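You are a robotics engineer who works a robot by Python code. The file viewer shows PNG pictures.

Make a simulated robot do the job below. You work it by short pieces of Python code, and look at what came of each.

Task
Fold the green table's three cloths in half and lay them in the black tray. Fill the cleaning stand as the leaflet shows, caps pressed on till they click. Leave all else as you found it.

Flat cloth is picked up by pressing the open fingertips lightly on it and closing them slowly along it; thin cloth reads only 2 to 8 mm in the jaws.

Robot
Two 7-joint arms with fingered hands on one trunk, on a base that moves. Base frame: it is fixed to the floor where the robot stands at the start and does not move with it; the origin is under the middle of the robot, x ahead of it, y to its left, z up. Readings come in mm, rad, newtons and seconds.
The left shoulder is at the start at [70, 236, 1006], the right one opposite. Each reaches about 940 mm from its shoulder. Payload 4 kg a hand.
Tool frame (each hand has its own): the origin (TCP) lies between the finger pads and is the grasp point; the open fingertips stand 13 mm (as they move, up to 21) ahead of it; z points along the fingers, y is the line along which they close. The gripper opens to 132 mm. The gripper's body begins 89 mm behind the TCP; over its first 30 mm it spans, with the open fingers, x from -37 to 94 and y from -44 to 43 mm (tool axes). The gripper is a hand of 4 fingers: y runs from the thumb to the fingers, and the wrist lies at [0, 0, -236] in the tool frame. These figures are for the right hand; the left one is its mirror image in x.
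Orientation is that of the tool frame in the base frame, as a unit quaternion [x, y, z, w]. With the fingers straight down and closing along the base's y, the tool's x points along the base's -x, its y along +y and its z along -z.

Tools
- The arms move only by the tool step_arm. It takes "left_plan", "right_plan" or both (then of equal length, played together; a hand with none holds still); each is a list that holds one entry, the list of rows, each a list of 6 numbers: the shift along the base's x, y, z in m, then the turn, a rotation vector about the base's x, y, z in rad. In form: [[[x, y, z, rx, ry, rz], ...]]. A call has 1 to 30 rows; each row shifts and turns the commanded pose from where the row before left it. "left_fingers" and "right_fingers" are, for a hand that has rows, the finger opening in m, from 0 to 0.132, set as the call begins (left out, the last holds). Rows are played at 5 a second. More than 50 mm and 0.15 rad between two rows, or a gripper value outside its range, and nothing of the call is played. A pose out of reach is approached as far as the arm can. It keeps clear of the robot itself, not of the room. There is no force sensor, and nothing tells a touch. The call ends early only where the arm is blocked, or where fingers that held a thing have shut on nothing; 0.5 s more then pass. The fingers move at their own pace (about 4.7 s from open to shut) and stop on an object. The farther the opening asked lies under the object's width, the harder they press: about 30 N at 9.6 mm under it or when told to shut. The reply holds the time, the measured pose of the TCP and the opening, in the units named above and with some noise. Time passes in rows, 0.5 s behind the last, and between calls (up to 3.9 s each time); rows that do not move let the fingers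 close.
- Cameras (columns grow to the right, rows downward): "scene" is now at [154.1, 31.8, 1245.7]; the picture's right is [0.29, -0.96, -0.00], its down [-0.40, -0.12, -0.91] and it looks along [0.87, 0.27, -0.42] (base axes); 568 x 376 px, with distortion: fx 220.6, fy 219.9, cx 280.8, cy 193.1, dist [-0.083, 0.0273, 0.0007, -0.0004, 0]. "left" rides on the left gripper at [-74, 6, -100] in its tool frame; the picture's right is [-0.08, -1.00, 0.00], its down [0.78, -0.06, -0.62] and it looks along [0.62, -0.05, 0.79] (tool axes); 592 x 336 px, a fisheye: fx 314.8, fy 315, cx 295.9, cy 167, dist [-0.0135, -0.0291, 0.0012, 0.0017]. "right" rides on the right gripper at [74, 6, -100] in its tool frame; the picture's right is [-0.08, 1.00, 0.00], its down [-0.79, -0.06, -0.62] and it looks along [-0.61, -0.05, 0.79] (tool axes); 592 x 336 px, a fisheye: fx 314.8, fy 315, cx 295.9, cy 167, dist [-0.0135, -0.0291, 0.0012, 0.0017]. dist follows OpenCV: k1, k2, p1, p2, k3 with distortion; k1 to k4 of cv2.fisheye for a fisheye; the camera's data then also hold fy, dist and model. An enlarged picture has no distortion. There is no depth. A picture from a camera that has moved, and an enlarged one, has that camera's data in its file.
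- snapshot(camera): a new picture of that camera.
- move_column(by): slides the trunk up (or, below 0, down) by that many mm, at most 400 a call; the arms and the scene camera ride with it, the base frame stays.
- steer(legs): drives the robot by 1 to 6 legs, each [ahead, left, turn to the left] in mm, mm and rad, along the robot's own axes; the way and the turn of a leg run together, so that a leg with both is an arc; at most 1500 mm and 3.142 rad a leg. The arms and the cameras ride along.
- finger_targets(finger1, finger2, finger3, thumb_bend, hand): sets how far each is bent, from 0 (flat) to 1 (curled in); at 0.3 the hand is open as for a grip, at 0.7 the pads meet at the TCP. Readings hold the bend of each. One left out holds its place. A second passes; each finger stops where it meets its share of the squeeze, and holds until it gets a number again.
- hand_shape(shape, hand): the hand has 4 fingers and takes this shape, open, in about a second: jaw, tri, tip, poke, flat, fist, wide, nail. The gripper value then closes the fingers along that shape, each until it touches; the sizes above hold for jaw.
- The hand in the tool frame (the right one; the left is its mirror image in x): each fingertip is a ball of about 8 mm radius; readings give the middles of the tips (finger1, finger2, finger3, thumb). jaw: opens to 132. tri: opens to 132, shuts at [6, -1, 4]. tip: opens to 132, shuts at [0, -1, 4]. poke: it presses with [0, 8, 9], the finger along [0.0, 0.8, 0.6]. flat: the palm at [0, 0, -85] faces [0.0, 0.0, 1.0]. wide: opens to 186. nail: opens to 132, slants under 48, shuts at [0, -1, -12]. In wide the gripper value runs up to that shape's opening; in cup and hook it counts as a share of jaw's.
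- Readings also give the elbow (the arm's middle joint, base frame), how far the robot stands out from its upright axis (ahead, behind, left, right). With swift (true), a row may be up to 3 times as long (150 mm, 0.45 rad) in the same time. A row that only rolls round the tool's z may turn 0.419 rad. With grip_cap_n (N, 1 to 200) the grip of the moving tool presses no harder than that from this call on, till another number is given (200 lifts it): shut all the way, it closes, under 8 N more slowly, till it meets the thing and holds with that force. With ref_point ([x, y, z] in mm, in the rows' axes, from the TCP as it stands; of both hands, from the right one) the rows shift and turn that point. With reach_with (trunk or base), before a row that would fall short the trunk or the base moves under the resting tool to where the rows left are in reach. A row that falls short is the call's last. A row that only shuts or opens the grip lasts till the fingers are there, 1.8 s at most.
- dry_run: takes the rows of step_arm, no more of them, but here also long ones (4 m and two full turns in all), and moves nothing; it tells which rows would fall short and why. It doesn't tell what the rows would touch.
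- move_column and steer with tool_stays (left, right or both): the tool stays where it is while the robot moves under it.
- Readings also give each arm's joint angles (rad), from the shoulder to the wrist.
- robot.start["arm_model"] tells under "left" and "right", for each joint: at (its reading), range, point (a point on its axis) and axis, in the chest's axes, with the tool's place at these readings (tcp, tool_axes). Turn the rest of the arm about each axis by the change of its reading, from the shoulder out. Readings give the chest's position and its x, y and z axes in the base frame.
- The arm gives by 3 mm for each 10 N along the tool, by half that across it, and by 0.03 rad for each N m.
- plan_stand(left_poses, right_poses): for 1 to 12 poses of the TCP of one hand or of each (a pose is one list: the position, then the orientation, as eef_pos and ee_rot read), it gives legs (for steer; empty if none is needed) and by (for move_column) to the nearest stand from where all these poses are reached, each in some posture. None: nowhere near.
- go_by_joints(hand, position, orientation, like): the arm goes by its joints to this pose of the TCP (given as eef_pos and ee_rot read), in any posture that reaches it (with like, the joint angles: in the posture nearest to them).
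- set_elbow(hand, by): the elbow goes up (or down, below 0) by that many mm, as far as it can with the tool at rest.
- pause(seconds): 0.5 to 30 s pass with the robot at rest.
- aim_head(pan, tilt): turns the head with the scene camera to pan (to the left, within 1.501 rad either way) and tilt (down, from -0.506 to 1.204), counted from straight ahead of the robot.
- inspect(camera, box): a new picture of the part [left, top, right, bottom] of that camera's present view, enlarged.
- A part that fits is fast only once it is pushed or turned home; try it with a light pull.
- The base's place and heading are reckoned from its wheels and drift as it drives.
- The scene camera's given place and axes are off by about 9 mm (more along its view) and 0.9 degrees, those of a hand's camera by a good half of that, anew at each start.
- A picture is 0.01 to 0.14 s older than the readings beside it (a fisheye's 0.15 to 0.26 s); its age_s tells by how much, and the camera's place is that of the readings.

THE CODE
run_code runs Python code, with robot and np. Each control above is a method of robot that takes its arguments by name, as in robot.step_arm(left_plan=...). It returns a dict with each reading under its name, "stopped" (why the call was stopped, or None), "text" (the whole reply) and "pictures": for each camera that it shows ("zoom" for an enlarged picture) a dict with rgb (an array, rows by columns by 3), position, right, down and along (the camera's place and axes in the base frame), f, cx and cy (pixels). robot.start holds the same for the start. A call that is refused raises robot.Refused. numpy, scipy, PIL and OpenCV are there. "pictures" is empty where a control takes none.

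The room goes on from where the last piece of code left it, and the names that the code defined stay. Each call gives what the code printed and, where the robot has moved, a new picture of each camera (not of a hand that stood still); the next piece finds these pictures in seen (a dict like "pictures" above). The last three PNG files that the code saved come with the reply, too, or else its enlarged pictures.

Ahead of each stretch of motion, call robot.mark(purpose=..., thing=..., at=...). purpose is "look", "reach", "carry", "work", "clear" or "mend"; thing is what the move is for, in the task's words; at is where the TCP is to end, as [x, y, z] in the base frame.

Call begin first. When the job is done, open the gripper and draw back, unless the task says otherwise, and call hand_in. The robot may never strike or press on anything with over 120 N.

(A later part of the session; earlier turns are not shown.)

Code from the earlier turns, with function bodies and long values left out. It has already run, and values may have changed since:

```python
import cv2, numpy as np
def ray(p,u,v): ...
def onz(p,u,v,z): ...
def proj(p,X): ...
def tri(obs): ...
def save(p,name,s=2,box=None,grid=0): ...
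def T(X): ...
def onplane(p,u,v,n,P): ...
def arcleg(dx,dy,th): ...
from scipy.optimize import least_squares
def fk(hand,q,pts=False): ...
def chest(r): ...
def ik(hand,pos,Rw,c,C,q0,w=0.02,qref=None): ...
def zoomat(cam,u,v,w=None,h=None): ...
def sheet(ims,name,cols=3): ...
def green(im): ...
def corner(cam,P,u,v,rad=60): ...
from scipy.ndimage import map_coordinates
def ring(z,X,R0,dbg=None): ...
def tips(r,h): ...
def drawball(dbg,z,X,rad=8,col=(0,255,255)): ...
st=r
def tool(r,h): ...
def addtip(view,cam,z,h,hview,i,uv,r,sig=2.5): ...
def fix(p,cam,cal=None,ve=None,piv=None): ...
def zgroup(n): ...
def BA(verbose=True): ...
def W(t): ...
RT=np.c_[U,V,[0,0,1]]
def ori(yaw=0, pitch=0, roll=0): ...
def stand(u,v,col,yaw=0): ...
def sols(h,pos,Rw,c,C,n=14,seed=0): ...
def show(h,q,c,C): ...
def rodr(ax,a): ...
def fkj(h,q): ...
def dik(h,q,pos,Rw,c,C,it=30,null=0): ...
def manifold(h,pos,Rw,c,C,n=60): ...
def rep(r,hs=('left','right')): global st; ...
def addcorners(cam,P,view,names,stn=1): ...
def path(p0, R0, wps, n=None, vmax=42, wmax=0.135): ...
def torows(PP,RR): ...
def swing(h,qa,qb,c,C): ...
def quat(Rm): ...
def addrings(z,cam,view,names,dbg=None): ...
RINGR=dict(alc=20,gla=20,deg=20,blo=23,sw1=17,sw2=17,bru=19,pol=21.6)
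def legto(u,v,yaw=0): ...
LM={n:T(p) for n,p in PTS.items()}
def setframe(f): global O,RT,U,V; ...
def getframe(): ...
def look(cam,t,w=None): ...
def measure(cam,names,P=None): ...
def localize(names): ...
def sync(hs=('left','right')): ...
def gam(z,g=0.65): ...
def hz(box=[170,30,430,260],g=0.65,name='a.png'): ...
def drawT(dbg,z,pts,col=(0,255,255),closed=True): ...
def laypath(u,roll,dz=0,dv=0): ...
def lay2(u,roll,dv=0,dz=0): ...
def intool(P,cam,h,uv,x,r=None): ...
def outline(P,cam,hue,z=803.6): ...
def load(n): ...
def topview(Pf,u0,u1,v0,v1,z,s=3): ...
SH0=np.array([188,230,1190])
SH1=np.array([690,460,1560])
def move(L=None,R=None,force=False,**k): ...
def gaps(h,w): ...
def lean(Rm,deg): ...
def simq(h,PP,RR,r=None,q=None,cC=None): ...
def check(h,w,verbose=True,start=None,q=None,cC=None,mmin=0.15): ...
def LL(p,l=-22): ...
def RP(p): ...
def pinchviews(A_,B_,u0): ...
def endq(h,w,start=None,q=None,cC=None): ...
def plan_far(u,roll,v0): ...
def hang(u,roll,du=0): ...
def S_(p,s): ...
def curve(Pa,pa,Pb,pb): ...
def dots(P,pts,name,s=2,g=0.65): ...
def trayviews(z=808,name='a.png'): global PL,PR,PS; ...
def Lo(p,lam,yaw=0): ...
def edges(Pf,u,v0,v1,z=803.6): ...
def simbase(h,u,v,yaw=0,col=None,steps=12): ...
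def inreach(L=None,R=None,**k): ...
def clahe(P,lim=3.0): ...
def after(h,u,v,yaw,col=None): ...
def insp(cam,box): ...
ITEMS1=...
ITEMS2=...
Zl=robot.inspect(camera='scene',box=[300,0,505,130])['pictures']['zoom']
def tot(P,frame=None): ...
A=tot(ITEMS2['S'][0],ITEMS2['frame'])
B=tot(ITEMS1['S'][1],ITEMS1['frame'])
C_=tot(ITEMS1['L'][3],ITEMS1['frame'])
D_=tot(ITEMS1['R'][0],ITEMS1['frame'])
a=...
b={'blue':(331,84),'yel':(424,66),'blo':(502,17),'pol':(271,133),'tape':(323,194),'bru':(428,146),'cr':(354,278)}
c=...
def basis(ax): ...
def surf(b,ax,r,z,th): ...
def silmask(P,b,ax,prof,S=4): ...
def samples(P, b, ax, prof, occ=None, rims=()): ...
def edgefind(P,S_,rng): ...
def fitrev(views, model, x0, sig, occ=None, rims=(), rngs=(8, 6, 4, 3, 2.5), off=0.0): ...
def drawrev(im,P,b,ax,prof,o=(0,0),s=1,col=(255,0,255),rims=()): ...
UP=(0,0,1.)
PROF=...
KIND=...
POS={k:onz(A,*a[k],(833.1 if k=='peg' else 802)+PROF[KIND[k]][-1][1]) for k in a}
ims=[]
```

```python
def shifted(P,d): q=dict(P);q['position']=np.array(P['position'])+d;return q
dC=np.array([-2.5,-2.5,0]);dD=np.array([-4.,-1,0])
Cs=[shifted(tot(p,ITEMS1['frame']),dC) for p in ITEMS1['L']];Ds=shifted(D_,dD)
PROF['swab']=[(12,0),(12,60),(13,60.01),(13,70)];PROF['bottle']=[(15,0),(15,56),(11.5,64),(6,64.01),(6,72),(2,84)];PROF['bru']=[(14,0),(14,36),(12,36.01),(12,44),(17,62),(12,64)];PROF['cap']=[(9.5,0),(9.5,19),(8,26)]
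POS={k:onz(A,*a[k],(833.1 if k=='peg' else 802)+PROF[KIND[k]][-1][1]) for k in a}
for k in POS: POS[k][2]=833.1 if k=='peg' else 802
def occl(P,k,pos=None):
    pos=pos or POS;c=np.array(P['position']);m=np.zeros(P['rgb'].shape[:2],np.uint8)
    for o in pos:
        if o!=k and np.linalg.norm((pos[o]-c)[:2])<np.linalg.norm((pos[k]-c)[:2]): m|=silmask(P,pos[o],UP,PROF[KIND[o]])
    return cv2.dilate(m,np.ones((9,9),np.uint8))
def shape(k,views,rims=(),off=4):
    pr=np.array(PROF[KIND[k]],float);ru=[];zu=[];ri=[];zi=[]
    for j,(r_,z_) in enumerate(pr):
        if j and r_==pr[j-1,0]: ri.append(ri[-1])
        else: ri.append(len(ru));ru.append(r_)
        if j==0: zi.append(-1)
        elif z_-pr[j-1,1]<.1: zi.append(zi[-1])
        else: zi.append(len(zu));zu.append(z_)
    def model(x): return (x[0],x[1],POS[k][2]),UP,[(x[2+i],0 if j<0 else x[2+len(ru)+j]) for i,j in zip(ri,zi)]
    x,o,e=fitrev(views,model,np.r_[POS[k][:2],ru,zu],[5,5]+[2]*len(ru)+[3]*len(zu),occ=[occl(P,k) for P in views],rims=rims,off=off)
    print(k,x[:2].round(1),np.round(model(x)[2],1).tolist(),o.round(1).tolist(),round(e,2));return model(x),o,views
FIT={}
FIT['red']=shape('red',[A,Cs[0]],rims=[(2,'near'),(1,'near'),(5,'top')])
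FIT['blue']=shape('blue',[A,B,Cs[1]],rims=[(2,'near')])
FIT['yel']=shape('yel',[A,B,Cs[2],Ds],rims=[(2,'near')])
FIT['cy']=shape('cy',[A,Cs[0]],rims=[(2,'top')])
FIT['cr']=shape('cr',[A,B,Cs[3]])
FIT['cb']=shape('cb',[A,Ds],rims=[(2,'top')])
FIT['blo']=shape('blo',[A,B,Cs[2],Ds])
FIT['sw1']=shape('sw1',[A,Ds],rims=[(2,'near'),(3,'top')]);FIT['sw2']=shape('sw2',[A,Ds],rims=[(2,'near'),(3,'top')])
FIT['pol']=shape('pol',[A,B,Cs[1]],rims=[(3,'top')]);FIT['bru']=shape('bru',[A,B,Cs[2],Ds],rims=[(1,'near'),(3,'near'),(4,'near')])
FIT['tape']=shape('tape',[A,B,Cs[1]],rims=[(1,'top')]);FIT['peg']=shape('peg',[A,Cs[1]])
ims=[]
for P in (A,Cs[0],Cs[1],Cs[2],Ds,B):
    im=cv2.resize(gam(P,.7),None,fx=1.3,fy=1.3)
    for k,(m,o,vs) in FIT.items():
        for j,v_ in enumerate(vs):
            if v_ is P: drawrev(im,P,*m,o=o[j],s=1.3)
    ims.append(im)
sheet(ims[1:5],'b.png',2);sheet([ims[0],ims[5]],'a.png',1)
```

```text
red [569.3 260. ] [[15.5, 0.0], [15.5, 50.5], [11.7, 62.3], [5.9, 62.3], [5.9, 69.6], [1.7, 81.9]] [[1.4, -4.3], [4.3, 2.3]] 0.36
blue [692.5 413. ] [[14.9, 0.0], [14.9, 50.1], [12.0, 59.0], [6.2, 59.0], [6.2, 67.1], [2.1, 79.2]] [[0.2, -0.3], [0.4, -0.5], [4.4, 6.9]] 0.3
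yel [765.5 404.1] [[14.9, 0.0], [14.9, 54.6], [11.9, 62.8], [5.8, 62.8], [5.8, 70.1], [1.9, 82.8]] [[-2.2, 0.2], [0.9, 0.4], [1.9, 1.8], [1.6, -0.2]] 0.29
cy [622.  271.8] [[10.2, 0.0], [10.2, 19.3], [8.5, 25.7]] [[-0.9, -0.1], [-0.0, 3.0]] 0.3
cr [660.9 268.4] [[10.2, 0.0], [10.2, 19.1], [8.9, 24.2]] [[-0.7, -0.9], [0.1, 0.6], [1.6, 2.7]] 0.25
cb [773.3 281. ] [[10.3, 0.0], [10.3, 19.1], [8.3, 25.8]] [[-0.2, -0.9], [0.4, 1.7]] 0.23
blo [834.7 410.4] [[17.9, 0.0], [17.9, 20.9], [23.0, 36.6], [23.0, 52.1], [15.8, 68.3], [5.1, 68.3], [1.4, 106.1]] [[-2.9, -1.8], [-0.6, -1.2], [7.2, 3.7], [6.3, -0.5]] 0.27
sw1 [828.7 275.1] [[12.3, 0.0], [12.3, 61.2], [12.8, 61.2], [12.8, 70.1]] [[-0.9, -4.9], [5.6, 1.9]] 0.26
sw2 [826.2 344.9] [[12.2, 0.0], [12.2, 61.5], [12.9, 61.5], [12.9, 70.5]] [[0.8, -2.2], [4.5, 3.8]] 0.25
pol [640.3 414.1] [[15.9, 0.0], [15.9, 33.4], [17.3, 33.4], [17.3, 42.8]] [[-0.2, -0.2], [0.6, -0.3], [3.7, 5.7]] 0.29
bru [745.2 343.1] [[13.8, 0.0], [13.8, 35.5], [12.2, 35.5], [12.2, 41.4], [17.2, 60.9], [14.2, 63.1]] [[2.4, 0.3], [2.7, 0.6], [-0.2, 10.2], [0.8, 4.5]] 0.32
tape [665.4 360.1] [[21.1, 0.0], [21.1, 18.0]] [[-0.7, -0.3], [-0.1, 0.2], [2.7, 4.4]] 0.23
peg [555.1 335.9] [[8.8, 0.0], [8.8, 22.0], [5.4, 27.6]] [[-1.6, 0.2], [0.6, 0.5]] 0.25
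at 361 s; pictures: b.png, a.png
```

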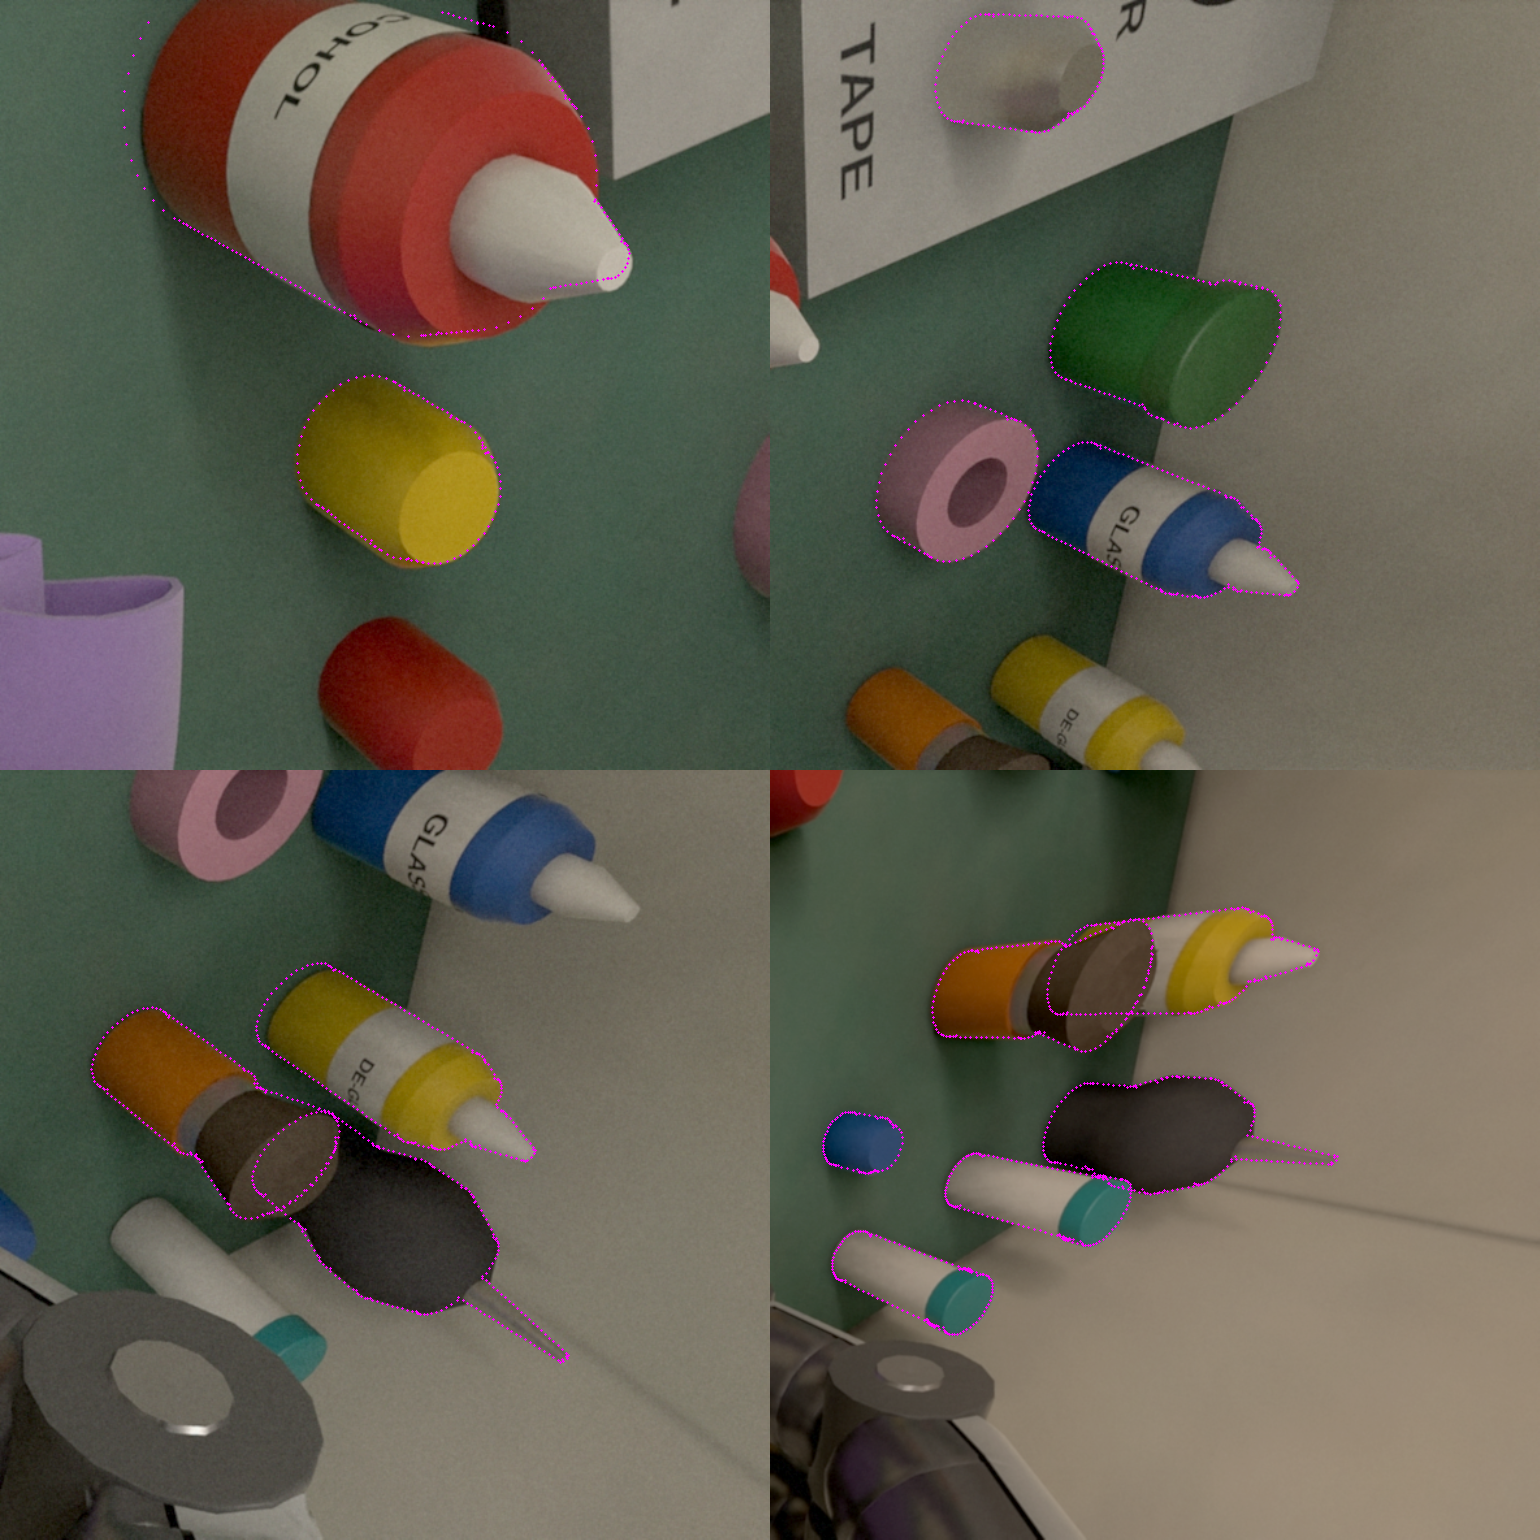

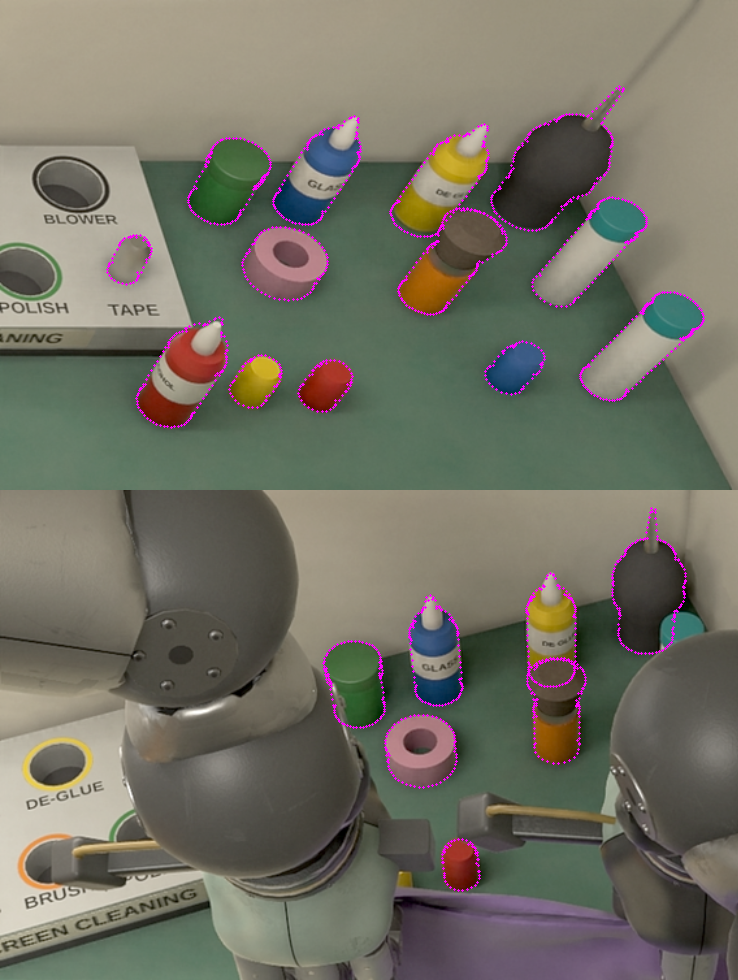

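```python
PROF={'bottle':[(15,0),(15,51),(12,59.5),(6,59.51),(6,67),(2,80)],'cap':[(10.2,0),(10.2,19),(8.5,25.7)],'blo':[(18,0),(18,21),(23,36.6),(23,52),(15.8,68),(5,68.01),(1.4,106)],
 'swab':[(12.1,0),(12.1,61.3),(12.9,61.31),(12.9,70.3)],'pol':[(16.4,0),(16.4,33.4),(17.3,33.41),(17.3,42.8)],'bru':[(14,0),(14,35.5),(12.2,35.51),(12.2,41.4),(17.2,60.9),(14,63)],'tape':[(21,0),(21,18)],'peg':[(8.7,0),(8.7,22),(5.4,27.6)]}
for k in FIT: POS[k][:2]=FIT[k][0][0][:2]
POS['red'][:2]=(571,262);POS['yel'][:2]=(766,406);POS['blue'][:2]=(691.5,411.5)
Zs=look('scene',(400,372,833),60);save(gam(Zs,.8),'a.png',2,grid=50)
Zh=insp('left',[335,245,425,335]);save(gam(Zh,.7),'b.png',1.6)
# right camera in the tool frame
Pr=fix(robot.snapshot(camera='right')['pictures']['right'],'right');p_,R_=tool(st,'right');PT_=dict(Pr);PT_['position']=R_.T@(Pr['position']-p_)
for k in ('right','down','along'): PT_[k]=R_.T@Pr[k]
print(PT_['position'].round(1))
def onx(px,x): o,d=ray(PT_,*px);return (o+d*(x-o[0])/d[0]).round(1)
for w,f1,th in ((21.6,[(414,76),(495,127)],[(220,152),(140,212)]),(52,[(452,81),(520,136)],[(187,155),(116,221)])):
    print(w,[onx(p,33) for p in f1],[onx(p,11.5) for p in th])
print(st['right_fingertips'],proj(PT_,st['right_fingertips']).round())
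```

```text
[  67.4    0.7 -100. ]
21.6 [array([ 33. ,  32.3, -17. ]), array([ 33. ,  43.8, -46.1])] [array([ 11.5, -28.6, -19.2]), array([ 11.5, -47.9, -45.5])]
52 [array([ 33. ,  43.6, -20.4]), array([ 33. ,  49.3, -50. ])] [array([ 11.5, -40.3, -19.5]), array([ 11.5, -55.1, -49.1])]
[[23.1, 19.0, 4.9], [-0.3, 18.9, 5.5], [-22.8, 19.3, 5.1], [-0.1, -20.6, 3.5]] [[357.  79.]
 [356. 132.]
 [355. 176.]
 [257. 141.]]
at 361 s; pictures: a.png, b.png
```

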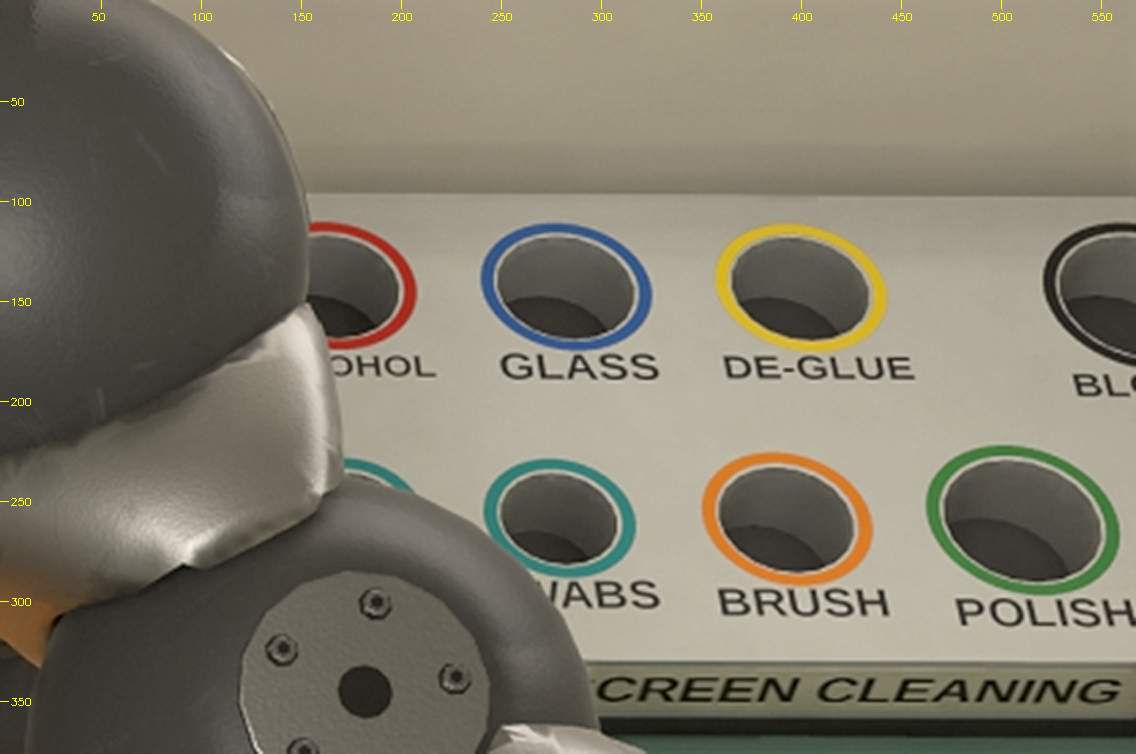

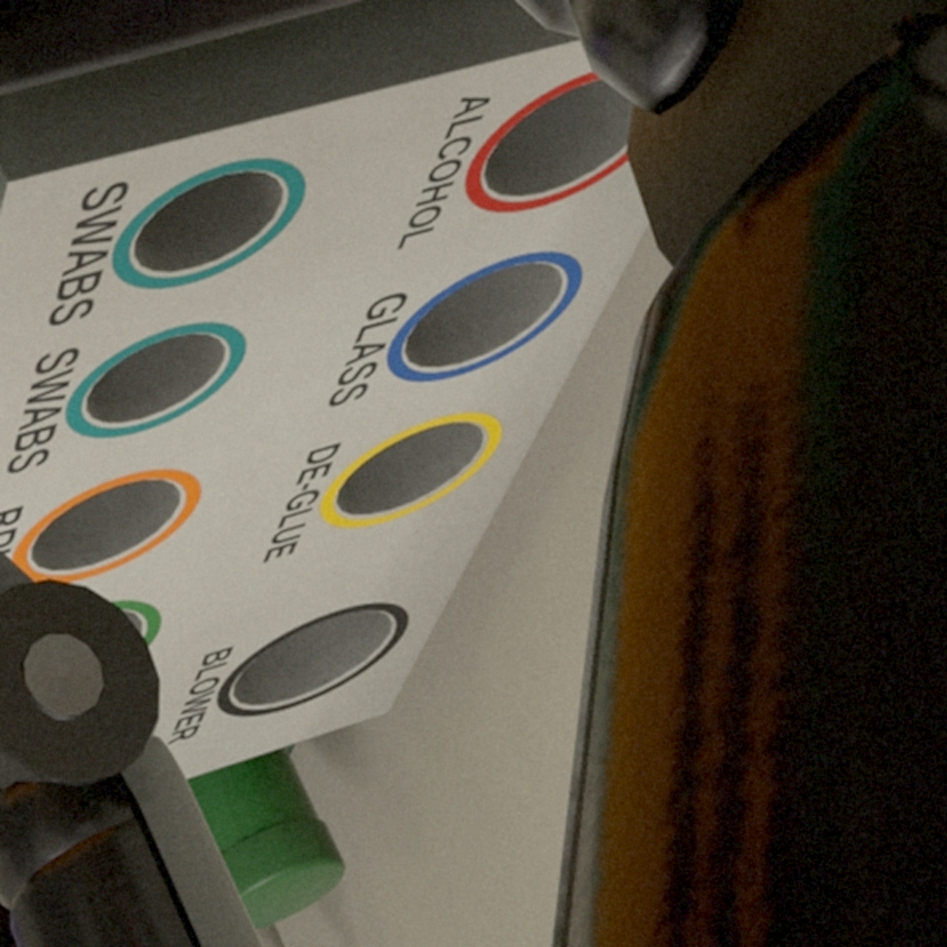

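```python
print('stand corners',onz(A,103,112,833.1).round(1),onz(A,147,251,833.1).round(1))
Zt=tot(Zs)
for n_,px in (('gla',(270,148.5)),('deg',(385,148.5)),('sw2',(272,265.5)),('bru',(385,263.5)),('pol',(496,259.5))):
    o,d=ray(Zt,*px);zs=np.arange(795,833,.25);pts=o+np.outer((zs-o[2])/d[2],d);rr=np.linalg.norm(pts[:,:2]-LM[n_][:2],axis=1);k=np.abs(rr-(RINGR[n_]-4))[zs<822].argmin();print(n_,'floor z',zs[k])
def handballs(w,w13=None):
    S=[];w13=w if w13 is None else w13
    def chain(pts,rs,tag):
        for (p,q),(r0,r1) in zip(zip(pts,pts[1:]),zip(rs,rs[1:])):
            n=int(np.linalg.norm(np.subtract(q,p))/6)+1
            for t in np.arange(n)/n: S.append((*(np.array(p)+t*np.subtract(q,p)),r0+t*(r1-r0),tag))
    for x,tag in ((23,1),(0,2),(-23,3)):
        a_=w if tag==2 else w13
        chain([(x,a_/2+8,5),(x,21+.42*a_,-15-.08*a_),(x,38+.23*a_,-44-.1*a_),(x,33,-95)],[8,10,11.5,12],tag)
    chain([(0,-w/2-10,4),(0,-21-.38*w,-18),(0,-43-.24*w,-46),(0,-33,-95)],[10,12,13,13],4)
    for x in (-25,0,25):
        for y in (-31,0,31):
            for z in (-104,-125,-145): S.append((x,y,z,16,5))
    for p in [(78,4,-105),(60,4,-112),(45,4,-118)]: S.append((*p,19 if p[0]>70 else 12,6))
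    S+=[(-50,0,-125,22,7),(-50,0,-145,22,7),(0,0,-185,48,8),(0,0,-236,57,8)]
    return np.array(S)
def sdrev(X,b,prof):
    q=np.c_[np.linalg.norm(X[:,:2]-b[:2],axis=1),X[:,2]-b[2]];pl=np.array([(0,0)]+list(prof)+[(0,prof[-1][1])],float);d=np.full(len(q),1e9)
    for p0,p1 in zip(pl,pl[1:]):
        e=p1-p0;t=np.clip((q-p0)@e/(e@e),0,1);d=np.minimum(d,np.linalg.norm(q-p0-t[:,None]*e,axis=1))
    ins=(q[:,1]>0)&(q[:,1]<prof[-1][1])&(q[:,0]<np.interp(q[:,1],pl[1:-1,1],pl[1:-1,0]));return np.where(ins,-d,d)
def sdbox(X,lo,hi):
    d=np.maximum(np.array(lo)-X,X-np.array(hi));return np.linalg.norm(np.maximum(d,0),axis=1)+np.minimum(d.max(1),0)
def sdseg(X,p,q):
    p=np.array(p,float);e=np.array(q)-p;t=np.clip((X-p)@e/(e@e),0,1);return np.linalg.norm(X-p-t[:,None]*e,axis=1)
def obst(X,pos,skip=()):
    D={'table':sdbox(X,(0,0,760),(873,450,802)),'back':453-X[:,1],'side':877-X[:,0],'stand':sdbox(X,(312,299,800),(583,442,833.1)),'tray':sdbox(X,(0,262,800),(292,437,842)),
       'shelf':sdbox(X,SH0,SH1),'bracket':np.minimum(sdseg(X,(222,453,1118),(222,340,1190)),sdseg(X,(655,453,1118),(655,340,1190)))-14}
    for k,b in pos.items(): D[k]=sdrev(X,b,PROF[KIND[k]])
    return {k:v for k,v in D.items() if k not in skip}
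TAG={1:'f1',2:'f2',3:'f3',4:'th',5:'palm',6:'cam',7:'box',8:'wrist',9:'held',10:'arm'}
def clear(t,Rm,w,pos,skip=(),w13=None,top=4):
    S=handballs(w,w13);X=S[:,:3]@(RT.T@Rm).T+t;o=[]
    for k,d in obst(X,pos,skip).items(): d=d-S[:,3];i=d.argmin();o.append((round(d[i],1),k,TAG[int(S[i,4])]))
    return sorted(o)[:top]
def G(yaw,phi): return ori(yaw,phi,-90)
print((RT.T@G(0,40)).round(2))
def tcpfor(b,h,Rm): return np.array([b[0],b[1],b[2]+h])-4.5*(RT.T@Rm)[:,2]
pos=dict(POS)
for k,hgt,w in (('red',44,40),('blue',44,40),('yel',44,40)):
    for phi in (30,38,45):
        print(k,phi)
        for yaw in (-30,-15,0,15,30,45):
            print('    ',yaw,[(float(a_),b_,c_) for a_,b_,c_ in clear(tcpfor(POS[k],hgt,G(yaw,phi)),G(yaw,phi),w,pos,(k,),top=3)])
    del pos[k]
```

```text
stand corners [584.5 435.5 833.1] [583.9 296.3 833.1]
gla floor z 810.75
deg floor z 811.0
sw2 floor z 812.0
bru floor z 811.5
pol floor z 811.0
[[-0.    1.    0.  ]
 [ 0.77  0.    0.64]
 [ 0.64  0.   -0.77]]
red 30
     -30 [(15.9, 'stand', 'th'), (22.8, 'cy', 'f1'), (24.1, 'table', 'f3')]
     -15 [(19.4, 'cy', 'f2'), (22.4, 'stand', 'th'), (24.1, 'table', 'f3')]
     0 [(16.3, 'cy', 'f2'), (24.1, 'table', 'f3'), (25.4, 'stand', 'f1')]
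     15 [(13.1, 'cy', 'f3'), (19.9, 'stand', 'f1'), (24.1, 'table', 'f3')]
     30 [(6.2, 'cy', 'f3'), (16.7, 'stand', 'f1'), (24.1, 'table', 'f3')]
     45 [(3.2, 'cy', 'f3'), (14.4, 'stand', 'f2'), (24.1, 'table', 'f3')]
red 38
     -30 [(15.9, 'stand', 'th'), (21.4, 'table', 'f3'), (24.4, 'cy', 'f2')]
     -15 [(19.4, 'cy', 'f2'), (21.4, 'table', 'f3'), (22.4, 'stand', 'th')]
     0 [(16.3, 'cy', 'f2'), (21.4, 'table', 'f3'), (28.2, 'stand', 'f1')]
     15 [(11.5, 'cy', 'f3'), (21.4, 'table', 'f3'), (23.0, 'stand', 'f1')]
     30 [(4.8, 'cy', 'f3'), (19.7, 'stand', 'f1'), (21.4, 'table', 'f3')]
     45 [(1.8, 'cy', 'f3'), (14.4, 'stand', 'f2'), (21.4, 'table', 'f3')]
red 45
     -30 [(15.9, 'stand', 'th'), (19.4, 'table', 'f3'), (24.4, 'cy', 'f2')]
     -15 [(19.4, 'cy', 'f2'), (19.4, 'table', 'f3'), (22.4, 'stand', 'th')]
     0 [(16.3, 'cy', 'f2'), (19.4, 'table', 'f3'), (29.6, 'stand', 'th')]
     15 [(10.1, 'cy', 'f3'), (19.4, 'table', 'f3'), (25.7, 'stand', 'f1')]
     30 [(3.4, 'cy', 'f3'), (19.4, 'table', 'f3'), (20.6, 'stand', 'f2')]
     45 [(0.6, 'cy', 'f3'), (14.4, 'stand', 'f2'), (19.4, 'table', 'f3')]
blue 30
     -30 [(-0.7, 'pol', 'th'), (11.1, 'bru', 'f3'), (13.4, 'back', 'cam')]
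     -15 [(-4.3, 'pol', 'th'), (2.5, 'bru', 'f3'), (11.2, 'back', 'cam')]
     0 [(-5.6, 'pol', 'th'), (3.4, 'bru', 'f3'), (9.7, 'back', 'cam')]
     15 [(-2.4, 'pol', 'th'), (6.8, 'back', 'f1'), (8.1, 'yel', 'f3')]
     30 [(-1.4, 'yel', 'f3'), (2.0, 'back', 'f1'), (3.8, 'pol', 'th')]
     45 [(-4.7, 'yel', 'f3'), (-1.3, 'back', 'f1'), (11.3, 'pol', 'th')]
blue 38
     -30 [(-1.4, 'pol', 'th'), (10.5, 'bru', 'f3'), (16.8, 'back', 'th')]
     -15 [(-4.4, 'pol', 'th'), (-1.6, 'bru', 'f3'), (19.6, 'yel', 'f1')]
     0 [(-5.6, 'pol', 'th'), (-2.9, 'bru', 'f3'), (15.0, 'yel', 'f2')]
     15 [(-2.4, 'pol', 'th'), (6.8, 'bru', 'f3'), (7.7, 'yel', 'f3')]
     30 [(-4.0, 'yel', 'f3'), (3.5, 'back', 'f1'), (3.8, 'pol', 'th')]
     45 [(-10.7, 'yel', 'f3'), (0.7, 'back', 'f1'), (11.4, 'pol', 'th')]
blue 45
     -30 [(-2.0, 'pol', 'th'), (10.7, 'bru', 'f3'), (16.8, 'back', 'th')]
     -15 [(-5.0, 'bru', 'f3'), (-4.6, 'pol', 'th'), (19.4, 'table', 'f3')]
     0 [(-8.6, 'bru', 'f3'), (-5.6, 'pol', 'th'), (14.9, 'yel', 'f2')]
     15 [(-2.4, 'pol', 'th'), (-0.2, 'bru', 'f3'), (7.6, 'yel', 'f3')]
     30 [(-5.7, 'yel', 'f3'), (3.9, 'pol', 'th'), (5.1, 'back', 'f1')]
     45 [(-13.9, 'yel', 'f3'), (2.0, 'back', 'f1'), (8.2, 'side', 'wrist')]
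yel 30
     -30 [(3.8, 'blo', 'f1'), (11.6, 'bru', 'f3'), (16.8, 'sw2', 'f2')]
     -15 [(4.4, 'sw2', 'f3'), (5.7, 'blo', 'f1'), (16.7, 'back', 'cam')]
     0 [(-1.2, 'sw2', 'f3'), (4.8, 'blo', 'f2'), (15.2, 'back', 'cam')]
     15 [(1.0, 'blo', 'f2'), (6.2, 'sw2', 'f3'), (12.3, 'back', 'f1')]
     30 [(-9.1, 'blo', 'f3'), (-6.1, 'side', 'wrist'), (3.8, 'bru', 'th')]
     45 [(-31.0, 'side', 'wrist'), (-15.0, 'blo', 'f3'), (-1.2, 'bru', 'th')]
yel 38
     -30 [(5.6, 'blo', 'f1'), (8.9, 'bru', 'f3'), (15.8, 'sw2', 'f2')]
     -15 [(3.2, 'sw2', 'f3'), (7.1, 'blo', 'f1'), (21.4, 'table', 'f3')]
     0 [(-7.5, 'sw2', 'f3'), (5.1, 'blo', 'f2'), (19.4, 'bru', 'th')]
     15 [(-1.9, 'sw2', 'f3'), (0.2, 'blo', 'f2'), (8.0, 'bru', 'th')]
     30 [(-20.0, 'side', 'wrist'), (-10.5, 'blo', 'f3'), (-0.5, 'bru', 'th')]
     45 [(-50.7, 'side', 'wrist'), (-19.3, 'blo', 'f3'), (-3.9, 'bru', 'th')]
yel 45
     -30 [(6.1, 'bru', 'f3'), (7.4, 'blo', 'f1'), (15.4, 'sw2', 'f2')]
     -15 [(4.1, 'sw2', 'f3'), (8.3, 'blo', 'f1'), (19.4, 'table', 'f3')]
     0 [(-9.4, 'sw2', 'f3'), (5.3, 'blo', 'f2'), (15.7, 'bru', 'th')]
     15 [(-9.4, 'sw2', 'f3'), (-0.5, 'blo', 'f2'), (3.6, 'bru', 'th')]
     30 [(-31.0, 'side', 'wrist'), (-11.0, 'blo', 'f3'), (-4.3, 'bru', 'th')]
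     45 [(-66.2, 'side', 'wrist'), (-22.1, 'blo', 'f3'), (-6.7, 'bru', 'th')]
at 361 s; pictures: none, as the robot has not moved
```

```python
_ob=obst
def obst(X,pos,skip=()):
    D=_ob(X,pos,skip)
    if 'stand' in D: D['stand']=sdbox(X,(311,296,800),(584.5,436,833.1))
    return D
HOLE=dict(red='alc',blue='gla',yel='deg',blo='blo',sw1='sw1',sw2='sw2',pol='pol',bru='bru')
GOAL={k:np.r_[LM[n][:2],811.] for k,n in HOLE.items()};GOAL.update(cr=GOAL['red']+[0,0,59.5],cb=GOAL['blue']+[0,0,59.5],cy=GOAL['yel']+[0,0,59.5],tape=np.array([555.1,335.9,833.1]))
def scan(k,b,hgt,w,pos,phis,yaws,skip=(),dz=0):
    for phi in phis:
        print('   phi',phi,' '.join('%d:%.0f%s/%s'%(y,*clear(tcpfor(b,hgt+dz,G(y,phi)),G(y,phi),w,pos,(k,)+tuple(skip))[0]) for y in yaws))
pos=dict(POS)
for k,hgt,w,phis in (('red',46,38,(28,33)),('yel',46,38,(28,33)),('blue',48,38,(24,28,33))):
    print(k,'pick');scan(k,POS[k],hgt,w,pos,phis,range(-50,46,10));print(k,'place');scan(k,GOAL[k],hgt,w-2,pos,phis,range(-30,46,10),dz=1);pos[k]=GOAL[k]
for k in ('cr','cb','cy'):
    print(k,'pick');scan(k,POS[k],19,28,pos,(22,26,30),range(-50,46,10),skip=('table',));print(k,'place');scan(k,GOAL[k],19,26,pos,(22,26,30),range(-30,46,10));scan(k,GOAL[k],19,16,pos,(22,26,30),range(-30,46,10),dz=25);pos[k]=GOAL[k]
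```

```text
red pick
   phi 28 -50:9stand/th -40:12stand/th -30:15stand/th -20:19stand/th -10:20cy/f2 0:18cy/f2 10:18cy/f3 20:13cy/f3 30:8cy/f3 40:6cy/f3
   phi 33 -50:9stand/th -40:12stand/th -30:15stand/th -20:19stand/th -10:20cy/f2 0:18cy/f2 10:16cy/f3 20:12cy/f3 30:8cy/f3 40:5cy/f3
red place
   phi 28 -30:6stand/f3 -20:6stand/f3 -10:6stand/f3 0:6stand/f3 10:6stand/f3 20:6stand/f3 30:6stand/f3 40:6back/f1
   phi 33 -30:4stand/f3 -20:4stand/f3 -10:4stand/f3 0:4stand/f3 10:4stand/f3 20:4stand/f3 30:4stand/f3 40:4stand/f3
yel pick
   phi 28 -50:-5bru/f3 -40:3bru/f3 -30:5blo/f1 -20:6blo/f1 -10:3sw2/f3 0:2sw2/f3 10:4blo/f2 20:-1blo/f3 30:-7blo/f3 40:-19side/wrist
   phi 33 -50:-8bru/f3 -40:1bru/f3 -30:3blue/th -20:7blo/f1 -10:1sw2/f3 0:-2sw2/f3 10:1sw2/f3 20:-1blo/f3 30:-12side/wrist 40:-30side/wrist
yel place
   phi 28 -30:6stand/f3 -20:6stand/f3 -10:6stand/f3 0:6stand/f3 10:6stand/f3 20:6stand/f3 30:6stand/f3 40:6stand/f3
   phi 33 -30:4stand/f3 -20:4stand/f3 -10:4stand/f3 0:4stand/f3 10:4stand/f3 20:4stand/f3 30:4stand/f3 40:4stand/f3
blue pick
   phi 24 -50:2back/th -40:5back/cam -30:1back/cam -20:-1back/cam -10:-3back/cam 0:-4back/cam 10:-4back/cam 20:-4back/cam 30:-3back/cam 40:-1back/f1
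   phi 28 -50:4back/th -40:6pol/th -30:2pol/th -20:-0pol/th -10:-2pol/th 0:-2pol/th 10:-1pol/th 20:1pol/th 30:2back/f1 40:0back/f1
   phi 33 -50:6back/th -40:5pol/th -30:2pol/th -20:-0pol/th -10:-2pol/th 0:-2pol/th 10:-1pol/th 20:1pol/th 30:3back/f1 40:1back/f1
blue place
   phi 24 -30:-1red/th -20:-4red/th -10:-1red/th 0:1back/cam 10:0back/cam 20:-3yel/f3 30:-9yel/f3 40:-13yel/f3
   phi 28 -30:-4red/th -20:-6red/th -10:-0red/th 0:2red/th 10:1yel/f2 20:-3yel/f3 30:-10yel/f3 40:-13yel/f3
   phi 33 -30:-7red/th -20:-6red/th -10:-1red/th 0:2red/th 10:1yel/f2 20:-4yel/f3 30:-11yel/f3 40:-14yel/f3
cr pick
   phi 22 -50:4cy/th -40:-0cy/th -30:-4cy/th -20:-6cy/th -10:-6cy/th 0:-5cy/th 10:-3cy/th 20:-0cy/th 30:4cy/th 40:8cy/th
   phi 26 -50:3cy/th -40:-1cy/th -30:-5cy/th -20:-7cy/th -10:-6cy/th 0:-5cy/th 10:-3cy/th 20:-0cy/th 30:4cy/th 40:8cy/th
   phi 30 -50:2cy/th -40:-2cy/th -30:-5cy/th -20:-7cy/th -10:-7cy/th 0:-5cy/th 10:-3cy/th 20:-0cy/th 30:4cy/th 40:8cy/th
cr place
   phi 22 -30:2back/cam -20:-1back/cam -10:-3back/cam 0:-4back/cam 10:-4back/cam 20:-3back/cam 30:-2back/cam 40:1back/cam
   phi 26 -30:10red/f2 -20:8back/cam -10:6back/cam 0:5back/cam 10:5back/cam 20:5back/cam 30:6back/cam 40:3blue/f3
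   phi 30 -30:10red/f2 -20:10red/f2 -10:10red/f2 0:10red/f2 10:10red/f2 20:10red/f2 30:6blue/f3 40:2blue/f3
   phi 22 -30:-4shelf/wrist -20:-4shelf/wrist -10:-4shelf/wrist 0:-4shelf/wrist 10:-4shelf/wrist 20:-4shelf/wrist 30:-4shelf/wrist 40:-4shelf/wrist
   phi 26 -30:2shelf/wrist -20:2shelf/wrist -10:2shelf/wrist 0:2shelf/wrist 10:2shelf/wrist 20:2shelf/wrist 30:2shelf/wrist 40:2shelf/wrist
   phi 30 -30:10shelf/wrist -20:10shelf/wrist -10:10shelf/wrist 0:10shelf/wrist 10:10shelf/wrist 20:10shelf/wrist 30:10shelf/wrist 40:10shelf/wrist
cb pick
   phi 22 -50:4sw1/f1 -40:0sw1/f1 -30:-4sw1/f1 -20:-9sw1/f1 -10:-11sw1/f1 0:-8sw1/f1 10:-15sw1/f2 20:-15sw1/f2 30:-17sw1/f3 40:-19sw1/f3
   phi 26 -50:5sw1/f1 -40:2sw1/f1 -30:-2sw1/f1 -20:-7sw1/f1 -10:-10sw1/f1 0:-10sw1/f1 10:-13sw1/f2 20:-17sw1/f2 30:-16sw1/f3 40:-21side/wrist
   phi 30 -50:6sw1/f1 -40:4sw1/f1 -30:0sw1/f1 -20:-4sw1/f1 -10:-9sw1/f1 0:-11sw1/f1 10:-11sw1/f2 20:-18sw1/f2 30:-17sw1/f2 40:-31side/wrist
cb place
   phi 22 -30:2back/cam -20:-0back/cam -10:-3back/cam 0:-4back/cam 10:-4back/cam 20:-3back/cam 30:-2back/cam 40:1back/cam
   phi 26 -30:10blue/f2 -20:8back/cam -10:6back/cam 0:5back/cam 10:5back/cam 20:5back/cam 30:6back/cam 40:3yel/f3
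   phi 30 -30:8cr/th -20:8cr/th -10:8cr/th 0:10blue/f2 10:10blue/f2 20:10blue/f2 30:6yel/f3 40:2yel/f3
   phi 22 -30:-4shelf/wrist -20:-4shelf/wrist -10:-4shelf/wrist 0:-4shelf/wrist 10:-4shelf/wrist 20:-4shelf/wrist 30:-4shelf/wrist 40:-4shelf/wrist
   phi 26 -30:2shelf/wrist -20:2shelf/wrist -10:2shelf/wrist 0:2shelf/wrist 10:2shelf/wrist 20:2shelf/wrist 30:2shelf/wrist 40:2shelf/wrist
   phi 30 -30:10shelf/wrist -20:10shelf/wrist -10:10shelf/wrist 0:10shelf/wrist 10:10shelf/wrist 20:10shelf/wrist 30:10shelf/wrist 40:10shelf/wrist
cy pick
   phi 22 -50:3stand/th -40:4stand/th -30:6stand/th -20:10stand/th -10:14stand/th 0:18stand/th 10:22stand/th 20:26stand/th 30:30stand/th 40:33stand/f1
   phi 26 -50:2stand/th -40:4stand/th -30:6stand/th -20:11stand/th -10:15stand/th 0:18stand/th 10:22stand/th 20:26stand/th 30:30stand/th 40:33stand/f1
   phi 30 -50:1stand/th -40:4stand/th -30:7stand/th -20:11stand/th -10:15stand/th 0:18stand/th 10:22stand/th 20:26stand/th 30:30stand/th 40:33stand/f1
cy place
   phi 22 -30:2back/cam -20:-0back/cam -10:-2back/cam 0:-4back/cam 10:-4back/cam 20:-3back/cam 30:-2back/cam 40:1back/cam
   phi 26 -30:10cb/th -20:8back/cam -10:6back/cam 0:6back/cam 10:5back/cam 20:6back/cam 30:6back/cam 40:8back/f1
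   phi 30 -30:8cb/th -20:8cb/th -10:8cb/th 0:10yel/f2 10:10yel/f2 20:10yel/f2 30:10yel/f2 40:9back/f1
   phi 22 -30:-4shelf/wrist -20:-4shelf/wrist -10:-4shelf/wrist 0:-4shelf/wrist 10:-4shelf/wrist 20:-4shelf/wrist 30:-4shelf/wrist 40:-4shelf/wrist
   phi 26 -30:2shelf/wrist -20:2shelf/wrist -10:2shelf/wrist 0:2shelf/wrist 10:2shelf/wrist 20:2shelf/wrist 30:2shelf/wrist 40:2shelf/wrist
   phi 30 -30:10shelf/wrist -20:10shelf/wrist -10:10shelf/wrist 0:10shelf/wrist 10:10shelf/wrist 20:10shelf/wrist 30:10shelf/wrist 40:10shelf/wrist
at 361 s; pictures: none, as the robot has not moved
```

```python
for k,hgt,w,phis in (('blo',48,54,(20,28,35,45)),('blo',80,20,(20,28,35,45)),('sw1',60,34,(15,22,30,38)),('sw2',60,34,(15,22,30,38)),('pol',38,42,(15,22,30)),('bru',33,36,(15,22,30)),('bru',56,40,(15,22,30)),('tape',13,50,(0,6,12))):
    print(k,hgt,'pick');scan(k,POS[k],hgt,w,pos,phis,range(-70,46,10),skip=('table',) if k=='tape' else ());print(k,'place');scan(k,GOAL[k],hgt,w-2,pos,phis,range(-40,66,10),dz=2);pos[k]=GOAL[k]
```

```text
4side/f1 -20:-8side/f1 -10:-11side/f1 0:-15side/wrist 10:-34side/wrist 20:-53side/wrist 30:-71side/wrist 40:-87side/wrist
   phi 35 -70:-5back/th -60:3back/th -50:7sw2/f3 -40:5side/f1 -30:-1side/f1 -20:-6side/f1 -10:-9side/f1 0:-15side/wrist 10:-39side/wrist 20:-62side/wrist 30:-84side/wrist 40:-103side/wrist
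   phi 45 -70:-3back/th -60:4sw2/f3 -50:3sw2/f3 -40:4sw2/f3 -30:4side/f1 -20:-3side/f1 -10:-8side/f1 0:-15side/wrist 10:-44side/wrist 20:-73side/wrist 30:-100side/wrist 40:-124side/wrist
blo place
   phi 20 -40:5back/cam -30:1back/cam -20:-2back/cam -10:-5back/cam 0:-6back/cam 10:-6back/cam 20:-5back/cam 30:-3back/cam 40:-0back/cam 50:2back/f1 60:-5bracket/wrist
   phi 28 -40:19back/cam -30:17back/cam -20:15back/cam -10:14back/cam 0:12back/cam 10:12back/cam 20:12back/cam 30:13back/cam 40:13back/f1 50:7back/f1 60:-1bracket/wrist
   phi 35 -40:27back/th -30:27cy/th -20:28cy/th -10:25back/f1 0:22back/f1 10:19back/f1 20:17back/f1 30:16back/f1 40:15back/f1 50:12back/f1 60:6back/f1
   phi 45 -40:22cy/th -30:22cy/th -20:25cy/th -10:28back/f1 0:24back/f1 10:22back/f1 20:20back/f1 30:18back/f1 40:17back/f1 50:16back/f1 60:11back/f1
sw1 60 pick
   phi 15 -70:-16side/cam -60:-13side/cam -50:-9side/cam -40:-4side/cam -30:-7side/f1 -20:-9side/f1 -10:-10side/f1 0:-9side/f1 10:-20side/wrist 20:-30side/wrist 30:-40side/wrist 40:-49side/wrist
   phi 22 -70:-2side/cam -60:0side/cam -50:3side/cam -40:0side/f1 -30:-4side/f1 -20:-7side/f1 -10:-9side/f1 0:-9side/f1 10:-24side/wrist 20:-40side/wrist 30:-54side/wrist 40:-67side/wrist
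   phi 30 -70:13side/f1 -60:10side/f1 -50:9side/f1 -40:6side/f1 -30:0side/f1 -20:-4side/f1 -10:-7side/f1 0:-9side/f1 10:-30side/wrist 20:-50side/wrist 30:-69side/wrist 40:-86side/wrist
   phi 38 -70:14side/f1 -60:12side/f1 -50:10side/f1 -40:8side/f1 -30:4side/f1 -20:-2side/f1 -10:-6side/f1 0:-9side/f1 10:-34side/wrist 20:-59side/wrist 30:-83side/wrist 40:-104side/wrist
sw1 place
   phi 15 -40:26stand/f3 -30:26stand/f3 -20:26stand/f3 -10:26stand/f3 0:26stand/f3 10:26stand/f3 20:24red/f1 30:21red/f1 40:18cr/f1 50:16cr/f1 60:14cr/f1
   phi 22 -40:23stand/f3 -30:23stand/f3 -20:23stand/f3 -10:23stand/f3 0:23stand/f3 10:23stand/f3 20:23stand/f3 30:22cr/f1 40:20cr/f1 50:18cr/f1 60:16cr/f1
   phi 30 -40:20stand/f3 -30:20stand/f3 -20:20stand/f3 -10:20stand/f3 0:20stand/f3 10:20stand/f3 20:20stand/f3 30:20stand/f3 40:20stand/f3 50:20cr/f1 60:19cr/f1
   phi 38 -40:17stand/f3 -30:17stand/f3 -20:17stand/f3 -10:17stand/f3 0:17stand/f3 10:17stand/f3 20:17stand/f3 30:17stand/f3 40:17stand/f3 50:17stand/f3 60:17stand/f3
sw2 60 pick
   phi 15 -70:-14side/cam -60:-11side/cam -50:-7side/cam -40:-1side/cam -30:-5side/f1 -20:-7side/f1 -10:-7side/f1 0:-6side/f1 10:-17side/wrist 20:-27side/wrist 30:-37side/wrist 40:-46side/wrist
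   phi 22 -70:1side/cam -60:3side/cam -50:5side/cam -40:3side/f1 -30:-1side/f1 -20:-4side/f1 -10:-6side/f1 0:-6side/f1 10:-22side/wrist 20:-37side/wrist 30:-51side/wrist 40:-64side/wrist
   phi 30 -70:15side/f1 -60:13side/f1 -50:11side/f1 -40:8side/f1 -30:3side/f1 -20:-2side/f1 -10:-5side/f1 0:-6side/f1 10:-27side/wrist 20:-47side/wrist 30:-66side/wrist 40:-84side/wrist
   phi 38 -70:17side/f1 -60:14side/f1 -50:13side/f1 -40:11side/f1 -30:7side/f1 -20:1side/f1 -10:-3side/f1 0:-6side/f1 10:-32side/wrist 20:-57side/wrist 30:-80side/wrist 40:-101side/wrist
sw2 place
   phi 15 -40:5sw1/th -30:1sw1/th -20:-3sw1/th -10:-5sw1/th 0:-4sw1/th 10:-2sw1/th 20:1sw1/th 30:6sw1/th 40:10sw1/th 50:14sw1/th 60:15cb/f1
   phi 22 -40:3sw1/th -30:-1sw1/th -20:-4sw1/th -10:-5sw1/th 0:-4sw1/th 10:-2sw1/th 20:2sw1/th 30:6sw1/th 40:10sw1/th 50:14sw1/th 60:16cb/f1
   phi 30 -40:0sw1/th -30:-3sw1/th -20:-5sw1/th -10:-6sw1/th 0:-4sw1/th 10:-1sw1/th 20:3sw1/th 30:6sw1/th 40:10sw1/th 50:15sw1/th 60:19cb/f1
   phi 38 -40:-2sw1/th -30:-5sw1/th -20:-6sw1/th -10:-6sw1/th 0:-4sw1/th 10:-0sw1/th 20:3sw1/th 30:6sw1/th 40:10sw1/th 50:15sw1/th 60:17stand/f3
pol 38 pick
   phi 15 -70:-20back/th -60:-14back/th -50:-7back/cam -40:-14back/cam -30:-19back/cam -20:-23back/cam -10:-26back/cam 0:-27back/cam 10:-27back/cam 20:-26back/cam 30:-23back/cam 40:-19back/cam
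   phi 22 -70:-18back/th -60:-11back/th -50:-3back/th -40:-2back/cam -30:-5back/cam -20:-8back/cam -10:-10back/cam 0:-11back/cam 10:-12back/cam 20:-11back/cam 30:-9back/cam 40:-7back/cam
   phi 30 -70:-15back/th -60:-7back/th -50:2back/th -40:1tape/f3 -30:1tape/f3 -20:2tape/f3 -10:4tape/f3 0:7back/cam 10:6back/f1 20:2back/f1 30:-1back/f1 40:-3back/f1
pol place
   phi 15 -40:4stand/f3 -30:4stand/f3 -20:4stand/f3 -10:4stand/f3 0:4stand/f3 10:4stand/f3 20:4stand/f3 30:-0peg/f3 40:-1peg/f3 50:2peg/f3 60:4stand/f3
   phi 22 -40:1stand/f3 -30:1stand/f3 -20:1stand/f3 -10:1stand/f3 0:1stand/f3 10:1stand/f3 20:1stand/f3 30:-2peg/f3 40:-4peg/f3 50:-0peg/f3 60:1stand/f3
   phi 30 -40:-2stand/f3 -30:-2stand/f3 -20:-2stand/f3 -10:-2stand/f3 0:-2stand/f3 10:-2stand/f3 20:-2stand/f3 30:-4peg/f3 40:-7peg/f3 50:-4peg/f3 60:-2stand/f3
bru 33 pick
   phi 15 -70:19table/f3 -60:19table/f3 -50:19table/f3 -40:19table/f3 -30:19table/f3 -20:19table/f3 -10:19table/f3 0:19table/f3 10:19table/f3 20:19table/f3 30:19table/f3 40:19table/f3
   phi 22 -70:16table/f3 -60:16table/f3 -50:16table/f3 -40:16table/f3 -30:16table/f3 -20:16table/f3 -10:16table/f3 0:16table/f3 10:16table/f3 20:16table/f3 30:16table/f3 40:16table/f3
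   phi 30 -70:13table/f3 -60:13table/f3 -50:13table/f3 -40:13table/f3 -30:13table/f3 -20:13table/f3 -10:13table/f3 0:13table/f3 10:13table/f3 20:13table/f3 30:13table/f3 40:-2side/wrist
bru place
   phi 15 -40:-5pol/f1 -30:-9sw2/th -20:-12sw2/th -10:-14sw2/th 0:-12sw2/th 10:-5sw2/th 20:-6pol/f3 30:-10pol/f3 40:-10pol/f3 50:-10pol/f3 60:-5pol/f3
   phi 22 -40:-6sw2/th -30:-13sw2/th -20:-14sw2/th -10:-14sw2/th 0:-9sw2/th 10:-4stand/f3 20:-7pol/f3 30:-11pol/f3 40:-13pol/f3 50:-11pol/f3 60:-7pol/f3
   phi 30 -40:-12sw2/th -30:-16sw2/th -20:-16sw2/th -10:-13sw2/th 0:-7stand/f3 10:-7stand/f3 20:-8pol/f3 30:-13pol/f3 40:-14pol/f3 50:-14pol/f3 60:-10pol/f3
bru 56 pick
   phi 15 -70:28bracket/wrist -60:35bracket/wrist -50:41bracket/wrist -40:42table/f3 -30:40tape/th -20:39tape/th -10:39tape/th 0:40tape/th 10:41tape/th 20:42table/f3 30:42table/f3 40:35side/wrist
   phi 22 -70:36bracket/wrist -60:39table/f3 -50:39table/f3 -40:39table/f3 -30:39table/f3 -20:39table/f3 -10:39table/f3 0:39table/f3 10:39table/f3 20:39table/f3 30:30side/wrist 40:17side/wrist
   phi 30 -70:36table/f3 -60:36table/f3 -50:36table/f3 -40:36table/f3 -30:36table/f3 -20:36table/f3 -10:36table/f3 0:36table/f3 10:36table/f3 20:34side/wrist 30:15side/wrist 40:-2side/wrist
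bru place
   phi 15 -40:6sw2/th -30:1sw2/th -20:-3sw2/th -10:-5sw2/th 0:-4sw2/th 10:-2sw2/th 20:3sw2/th 30:1pol/f3 40:1pol/f3 50:1pol/f3 60:3pol/f3
   phi 22 -40:3sw2/th -30:-1sw2/th -20:-5sw2/th -10:-6sw2/th 0:-4sw2/th 10:-1sw2/th 20:1pol/f3 30:-1pol/f3 40:-1pol/f3 50:-0pol/f3 60:2pol/f3
   phi 30 -40:0sw2/th -30:-3sw2/th -20:-6sw2/th -10:-6sw2/th 0:-4sw2/th 10:0sw2/th 20:-1pol/f3 30:-3pol/f3 40:-3pol/f3 50:-1pol/f3 60:2pol/f3
tape 13 pick
   phi 0 -70:28back/th -60:32bracket/wrist -50:27back/cam -40:17back/cam -30:8back/cam -20:2back/cam -10:-2back/cam 0:-4back/cam 10:-4back/cam 20:-1back/cam 30:4back/cam 40:12back/cam
   phi 6 -70:30back/th -60:35back/th -50:34back/cam -40:26back/cam -30:19back/cam -20:13back/cam -10:10back/cam 0:8back/cam 10:8back/cam 20:10back/cam 30:15back/cam 40:21back/cam
   phi 12 -70:32back/th -60:38back/th -50:35stand/th -40:31stand/th -30:27stand/th -20:25back/cam -10:22back/cam 0:20back/cam 10:20back/cam 20:22back/cam 30:26back/cam 40:30back/cam
tape place
   phi 0 -40:6stand/th -30:5pol/th -20:0pol/th -10:-3pol/th 0:-4pol/th 10:-3pol/th 20:0pol/th 30:6pol/th 40:6stand/th 50:2blo/f1 60:-4blo/f1
   phi 6 -40:4stand/f3 -30:4stand/f3 -20:-0pol/th -10:-3pol/th 0:-4pol/th 10:-3pol/th 20:1pol/th 30:6stand/th 40:6stand/th 50:3blo/f1 60:-2blo/f1
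   phi 12 -40:2stand/f3 -30:2stand/f3 -20:-1pol/th -10:-4pol/th 0:-4pol/th 10:-2pol/th 20:1pol/th 30:6stand/th 40:6stand/th 50:4blo/f1 60:-0blo/f1
at 361 s; pictures: none, as the robot has not moved
```

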